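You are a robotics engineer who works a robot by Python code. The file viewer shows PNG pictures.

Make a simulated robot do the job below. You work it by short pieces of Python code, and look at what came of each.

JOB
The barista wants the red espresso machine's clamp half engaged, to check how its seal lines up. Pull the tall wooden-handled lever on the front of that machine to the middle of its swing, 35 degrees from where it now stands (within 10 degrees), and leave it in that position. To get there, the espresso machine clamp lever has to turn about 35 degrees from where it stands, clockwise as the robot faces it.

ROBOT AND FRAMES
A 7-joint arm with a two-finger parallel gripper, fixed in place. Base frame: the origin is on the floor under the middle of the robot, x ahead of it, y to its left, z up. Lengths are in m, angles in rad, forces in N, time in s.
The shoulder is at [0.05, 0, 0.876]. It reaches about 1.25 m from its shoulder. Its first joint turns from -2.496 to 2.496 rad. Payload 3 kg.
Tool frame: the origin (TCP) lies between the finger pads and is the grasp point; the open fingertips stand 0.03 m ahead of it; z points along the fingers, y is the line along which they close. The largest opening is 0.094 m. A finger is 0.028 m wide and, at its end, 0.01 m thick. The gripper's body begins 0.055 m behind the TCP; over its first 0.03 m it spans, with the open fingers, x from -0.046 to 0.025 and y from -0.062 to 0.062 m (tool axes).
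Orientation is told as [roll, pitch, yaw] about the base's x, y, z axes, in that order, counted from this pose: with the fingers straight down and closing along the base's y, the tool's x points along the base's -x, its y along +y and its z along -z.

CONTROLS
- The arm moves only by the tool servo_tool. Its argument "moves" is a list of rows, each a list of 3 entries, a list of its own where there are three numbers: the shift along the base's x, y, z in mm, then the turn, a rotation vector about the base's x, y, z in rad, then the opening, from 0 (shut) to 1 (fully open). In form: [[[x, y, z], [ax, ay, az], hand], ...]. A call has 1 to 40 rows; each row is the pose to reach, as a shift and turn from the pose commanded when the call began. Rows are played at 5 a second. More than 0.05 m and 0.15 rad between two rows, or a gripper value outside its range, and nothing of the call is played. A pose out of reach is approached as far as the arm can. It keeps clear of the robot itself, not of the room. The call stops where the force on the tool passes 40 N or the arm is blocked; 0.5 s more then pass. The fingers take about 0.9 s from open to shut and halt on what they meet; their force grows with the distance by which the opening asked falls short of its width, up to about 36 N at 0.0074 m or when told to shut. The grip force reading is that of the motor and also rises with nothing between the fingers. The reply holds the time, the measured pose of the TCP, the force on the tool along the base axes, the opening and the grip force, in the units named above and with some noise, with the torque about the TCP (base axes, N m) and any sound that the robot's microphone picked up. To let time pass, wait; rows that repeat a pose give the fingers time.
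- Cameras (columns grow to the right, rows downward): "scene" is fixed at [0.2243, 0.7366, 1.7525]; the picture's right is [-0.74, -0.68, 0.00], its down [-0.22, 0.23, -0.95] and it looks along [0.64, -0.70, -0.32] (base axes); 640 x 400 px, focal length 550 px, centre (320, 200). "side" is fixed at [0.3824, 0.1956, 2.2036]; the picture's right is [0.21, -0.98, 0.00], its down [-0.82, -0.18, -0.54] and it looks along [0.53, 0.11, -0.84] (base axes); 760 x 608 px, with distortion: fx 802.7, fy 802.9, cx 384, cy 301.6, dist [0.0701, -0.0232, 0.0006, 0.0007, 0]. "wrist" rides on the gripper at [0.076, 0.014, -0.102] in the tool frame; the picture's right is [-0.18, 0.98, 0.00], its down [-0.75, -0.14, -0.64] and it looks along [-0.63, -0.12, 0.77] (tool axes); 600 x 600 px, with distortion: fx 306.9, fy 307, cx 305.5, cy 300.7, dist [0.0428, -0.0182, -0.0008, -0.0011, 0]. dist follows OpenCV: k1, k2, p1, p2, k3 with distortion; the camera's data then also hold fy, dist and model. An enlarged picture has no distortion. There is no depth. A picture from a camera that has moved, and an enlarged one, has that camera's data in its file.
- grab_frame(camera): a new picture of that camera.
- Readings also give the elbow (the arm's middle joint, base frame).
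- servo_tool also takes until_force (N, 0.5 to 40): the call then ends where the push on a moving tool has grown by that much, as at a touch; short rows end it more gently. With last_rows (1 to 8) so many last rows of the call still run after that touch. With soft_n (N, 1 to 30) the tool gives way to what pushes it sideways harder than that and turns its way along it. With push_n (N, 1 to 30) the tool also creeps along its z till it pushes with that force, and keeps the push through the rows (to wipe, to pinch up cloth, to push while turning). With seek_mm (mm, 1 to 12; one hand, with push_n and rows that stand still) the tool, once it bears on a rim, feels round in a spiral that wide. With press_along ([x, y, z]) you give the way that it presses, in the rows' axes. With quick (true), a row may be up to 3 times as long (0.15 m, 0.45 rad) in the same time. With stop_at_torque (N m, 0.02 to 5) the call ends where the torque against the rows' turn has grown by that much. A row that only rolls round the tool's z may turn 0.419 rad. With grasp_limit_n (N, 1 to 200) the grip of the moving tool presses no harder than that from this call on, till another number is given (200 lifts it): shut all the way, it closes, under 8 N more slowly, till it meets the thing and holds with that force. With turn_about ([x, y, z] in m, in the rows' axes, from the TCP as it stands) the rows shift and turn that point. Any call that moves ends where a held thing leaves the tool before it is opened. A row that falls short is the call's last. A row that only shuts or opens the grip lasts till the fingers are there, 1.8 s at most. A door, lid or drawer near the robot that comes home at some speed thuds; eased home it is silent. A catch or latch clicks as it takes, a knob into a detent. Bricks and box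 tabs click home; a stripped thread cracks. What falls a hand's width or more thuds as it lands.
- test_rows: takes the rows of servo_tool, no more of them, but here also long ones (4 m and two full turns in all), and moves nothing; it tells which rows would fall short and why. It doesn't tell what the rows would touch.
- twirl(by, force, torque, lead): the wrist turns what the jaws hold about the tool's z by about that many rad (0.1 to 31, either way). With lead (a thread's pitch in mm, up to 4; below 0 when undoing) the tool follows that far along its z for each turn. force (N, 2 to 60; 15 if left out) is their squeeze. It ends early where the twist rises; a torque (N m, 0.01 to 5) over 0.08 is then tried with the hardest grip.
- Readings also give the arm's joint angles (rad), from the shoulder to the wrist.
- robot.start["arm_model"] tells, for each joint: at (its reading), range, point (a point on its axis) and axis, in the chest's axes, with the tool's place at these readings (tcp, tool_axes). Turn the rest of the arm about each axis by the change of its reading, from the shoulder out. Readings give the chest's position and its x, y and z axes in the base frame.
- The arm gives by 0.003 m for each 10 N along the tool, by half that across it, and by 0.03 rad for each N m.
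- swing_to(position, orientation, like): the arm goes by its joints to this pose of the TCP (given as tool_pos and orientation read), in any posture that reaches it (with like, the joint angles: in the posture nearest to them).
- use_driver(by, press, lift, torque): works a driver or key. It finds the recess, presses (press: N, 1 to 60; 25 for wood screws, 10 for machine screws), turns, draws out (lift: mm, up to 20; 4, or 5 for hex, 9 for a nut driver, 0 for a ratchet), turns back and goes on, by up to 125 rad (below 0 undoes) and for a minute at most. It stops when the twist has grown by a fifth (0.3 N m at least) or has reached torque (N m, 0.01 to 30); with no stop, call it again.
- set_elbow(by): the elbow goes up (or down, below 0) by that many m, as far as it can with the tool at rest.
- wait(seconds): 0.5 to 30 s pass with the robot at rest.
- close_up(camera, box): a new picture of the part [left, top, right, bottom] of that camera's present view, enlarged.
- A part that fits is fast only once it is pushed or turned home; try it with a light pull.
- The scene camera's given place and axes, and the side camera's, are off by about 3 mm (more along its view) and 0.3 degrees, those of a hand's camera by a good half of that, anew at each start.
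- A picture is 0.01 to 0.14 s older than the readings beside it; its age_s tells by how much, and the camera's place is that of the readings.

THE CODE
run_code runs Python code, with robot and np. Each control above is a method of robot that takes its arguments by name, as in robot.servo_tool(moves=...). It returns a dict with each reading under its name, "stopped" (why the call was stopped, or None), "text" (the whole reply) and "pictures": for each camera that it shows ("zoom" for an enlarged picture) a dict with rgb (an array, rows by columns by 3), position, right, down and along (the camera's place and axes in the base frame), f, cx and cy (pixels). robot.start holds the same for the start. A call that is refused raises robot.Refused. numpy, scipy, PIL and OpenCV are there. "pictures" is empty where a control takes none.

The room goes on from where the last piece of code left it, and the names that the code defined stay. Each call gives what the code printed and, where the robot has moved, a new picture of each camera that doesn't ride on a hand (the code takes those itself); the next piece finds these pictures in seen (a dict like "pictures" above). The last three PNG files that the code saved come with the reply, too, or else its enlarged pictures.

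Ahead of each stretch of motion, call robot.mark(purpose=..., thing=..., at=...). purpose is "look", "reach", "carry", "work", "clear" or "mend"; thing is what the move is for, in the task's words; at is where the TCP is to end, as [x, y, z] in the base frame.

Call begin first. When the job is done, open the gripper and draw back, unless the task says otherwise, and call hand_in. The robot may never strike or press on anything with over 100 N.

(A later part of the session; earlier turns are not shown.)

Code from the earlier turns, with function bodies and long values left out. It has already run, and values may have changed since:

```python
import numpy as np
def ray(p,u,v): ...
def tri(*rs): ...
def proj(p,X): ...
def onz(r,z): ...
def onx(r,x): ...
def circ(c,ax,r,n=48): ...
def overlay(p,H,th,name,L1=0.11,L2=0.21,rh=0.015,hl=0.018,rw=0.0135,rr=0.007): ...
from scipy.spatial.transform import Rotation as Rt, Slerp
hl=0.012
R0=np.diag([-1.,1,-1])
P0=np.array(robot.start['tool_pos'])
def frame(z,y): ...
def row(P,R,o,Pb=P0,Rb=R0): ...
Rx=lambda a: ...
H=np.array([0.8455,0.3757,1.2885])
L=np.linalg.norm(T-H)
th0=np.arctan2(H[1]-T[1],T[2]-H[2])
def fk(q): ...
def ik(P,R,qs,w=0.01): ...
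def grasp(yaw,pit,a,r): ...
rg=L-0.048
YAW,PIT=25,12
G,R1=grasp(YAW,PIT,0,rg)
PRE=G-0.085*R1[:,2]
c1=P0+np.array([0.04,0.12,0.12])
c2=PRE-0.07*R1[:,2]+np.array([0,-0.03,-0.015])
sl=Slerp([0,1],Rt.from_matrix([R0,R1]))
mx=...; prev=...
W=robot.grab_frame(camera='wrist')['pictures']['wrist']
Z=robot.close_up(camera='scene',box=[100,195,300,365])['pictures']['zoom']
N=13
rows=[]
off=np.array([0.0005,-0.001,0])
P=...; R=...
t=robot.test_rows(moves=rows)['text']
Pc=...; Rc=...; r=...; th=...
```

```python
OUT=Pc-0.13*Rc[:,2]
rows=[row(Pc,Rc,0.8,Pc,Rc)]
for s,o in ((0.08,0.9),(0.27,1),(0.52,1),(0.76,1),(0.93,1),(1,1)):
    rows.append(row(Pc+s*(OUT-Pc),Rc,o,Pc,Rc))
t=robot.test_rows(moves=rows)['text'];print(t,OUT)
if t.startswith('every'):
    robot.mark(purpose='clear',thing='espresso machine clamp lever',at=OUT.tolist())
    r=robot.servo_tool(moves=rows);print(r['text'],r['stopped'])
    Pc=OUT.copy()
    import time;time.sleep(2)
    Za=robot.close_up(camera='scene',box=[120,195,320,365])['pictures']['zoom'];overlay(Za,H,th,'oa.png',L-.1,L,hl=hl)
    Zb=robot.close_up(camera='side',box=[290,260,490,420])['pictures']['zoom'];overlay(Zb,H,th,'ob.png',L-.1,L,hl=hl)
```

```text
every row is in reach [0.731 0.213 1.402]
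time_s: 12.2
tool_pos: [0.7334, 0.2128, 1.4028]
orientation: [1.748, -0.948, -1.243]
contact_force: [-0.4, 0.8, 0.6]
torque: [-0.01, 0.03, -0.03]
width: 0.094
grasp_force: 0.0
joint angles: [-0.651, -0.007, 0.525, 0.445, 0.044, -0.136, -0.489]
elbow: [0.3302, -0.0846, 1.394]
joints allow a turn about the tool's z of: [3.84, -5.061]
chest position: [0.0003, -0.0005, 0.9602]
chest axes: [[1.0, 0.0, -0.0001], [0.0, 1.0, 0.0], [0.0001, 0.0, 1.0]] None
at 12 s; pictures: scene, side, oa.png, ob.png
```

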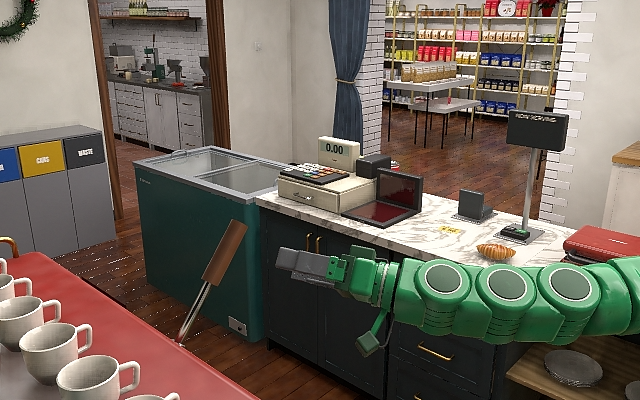

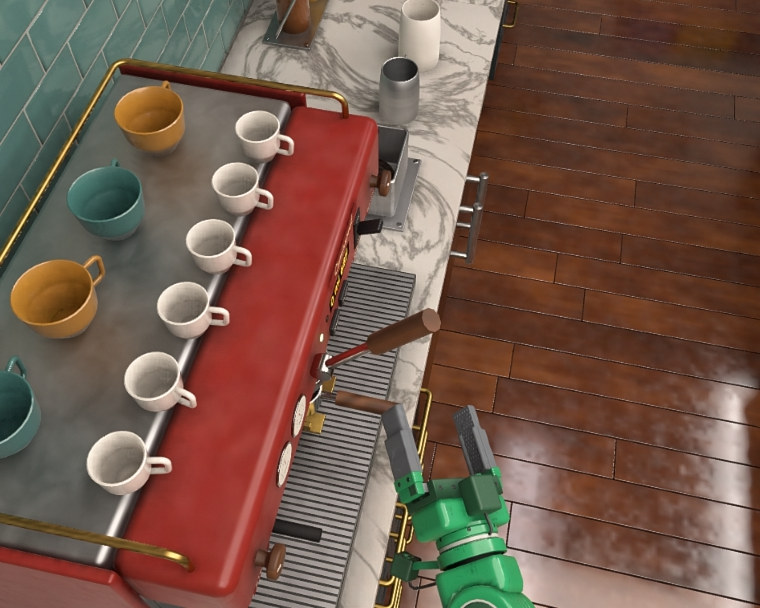

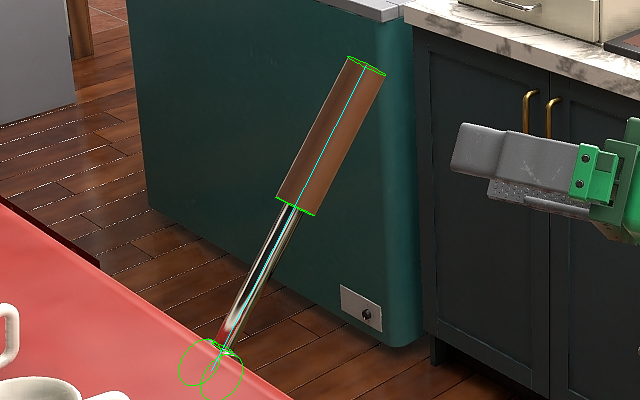

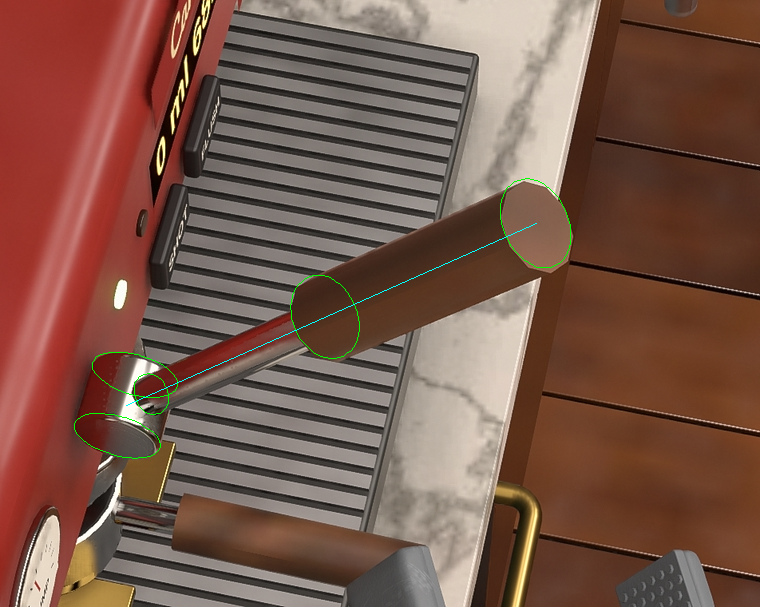

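Request:
hand_in()

```text
Handed in.
```

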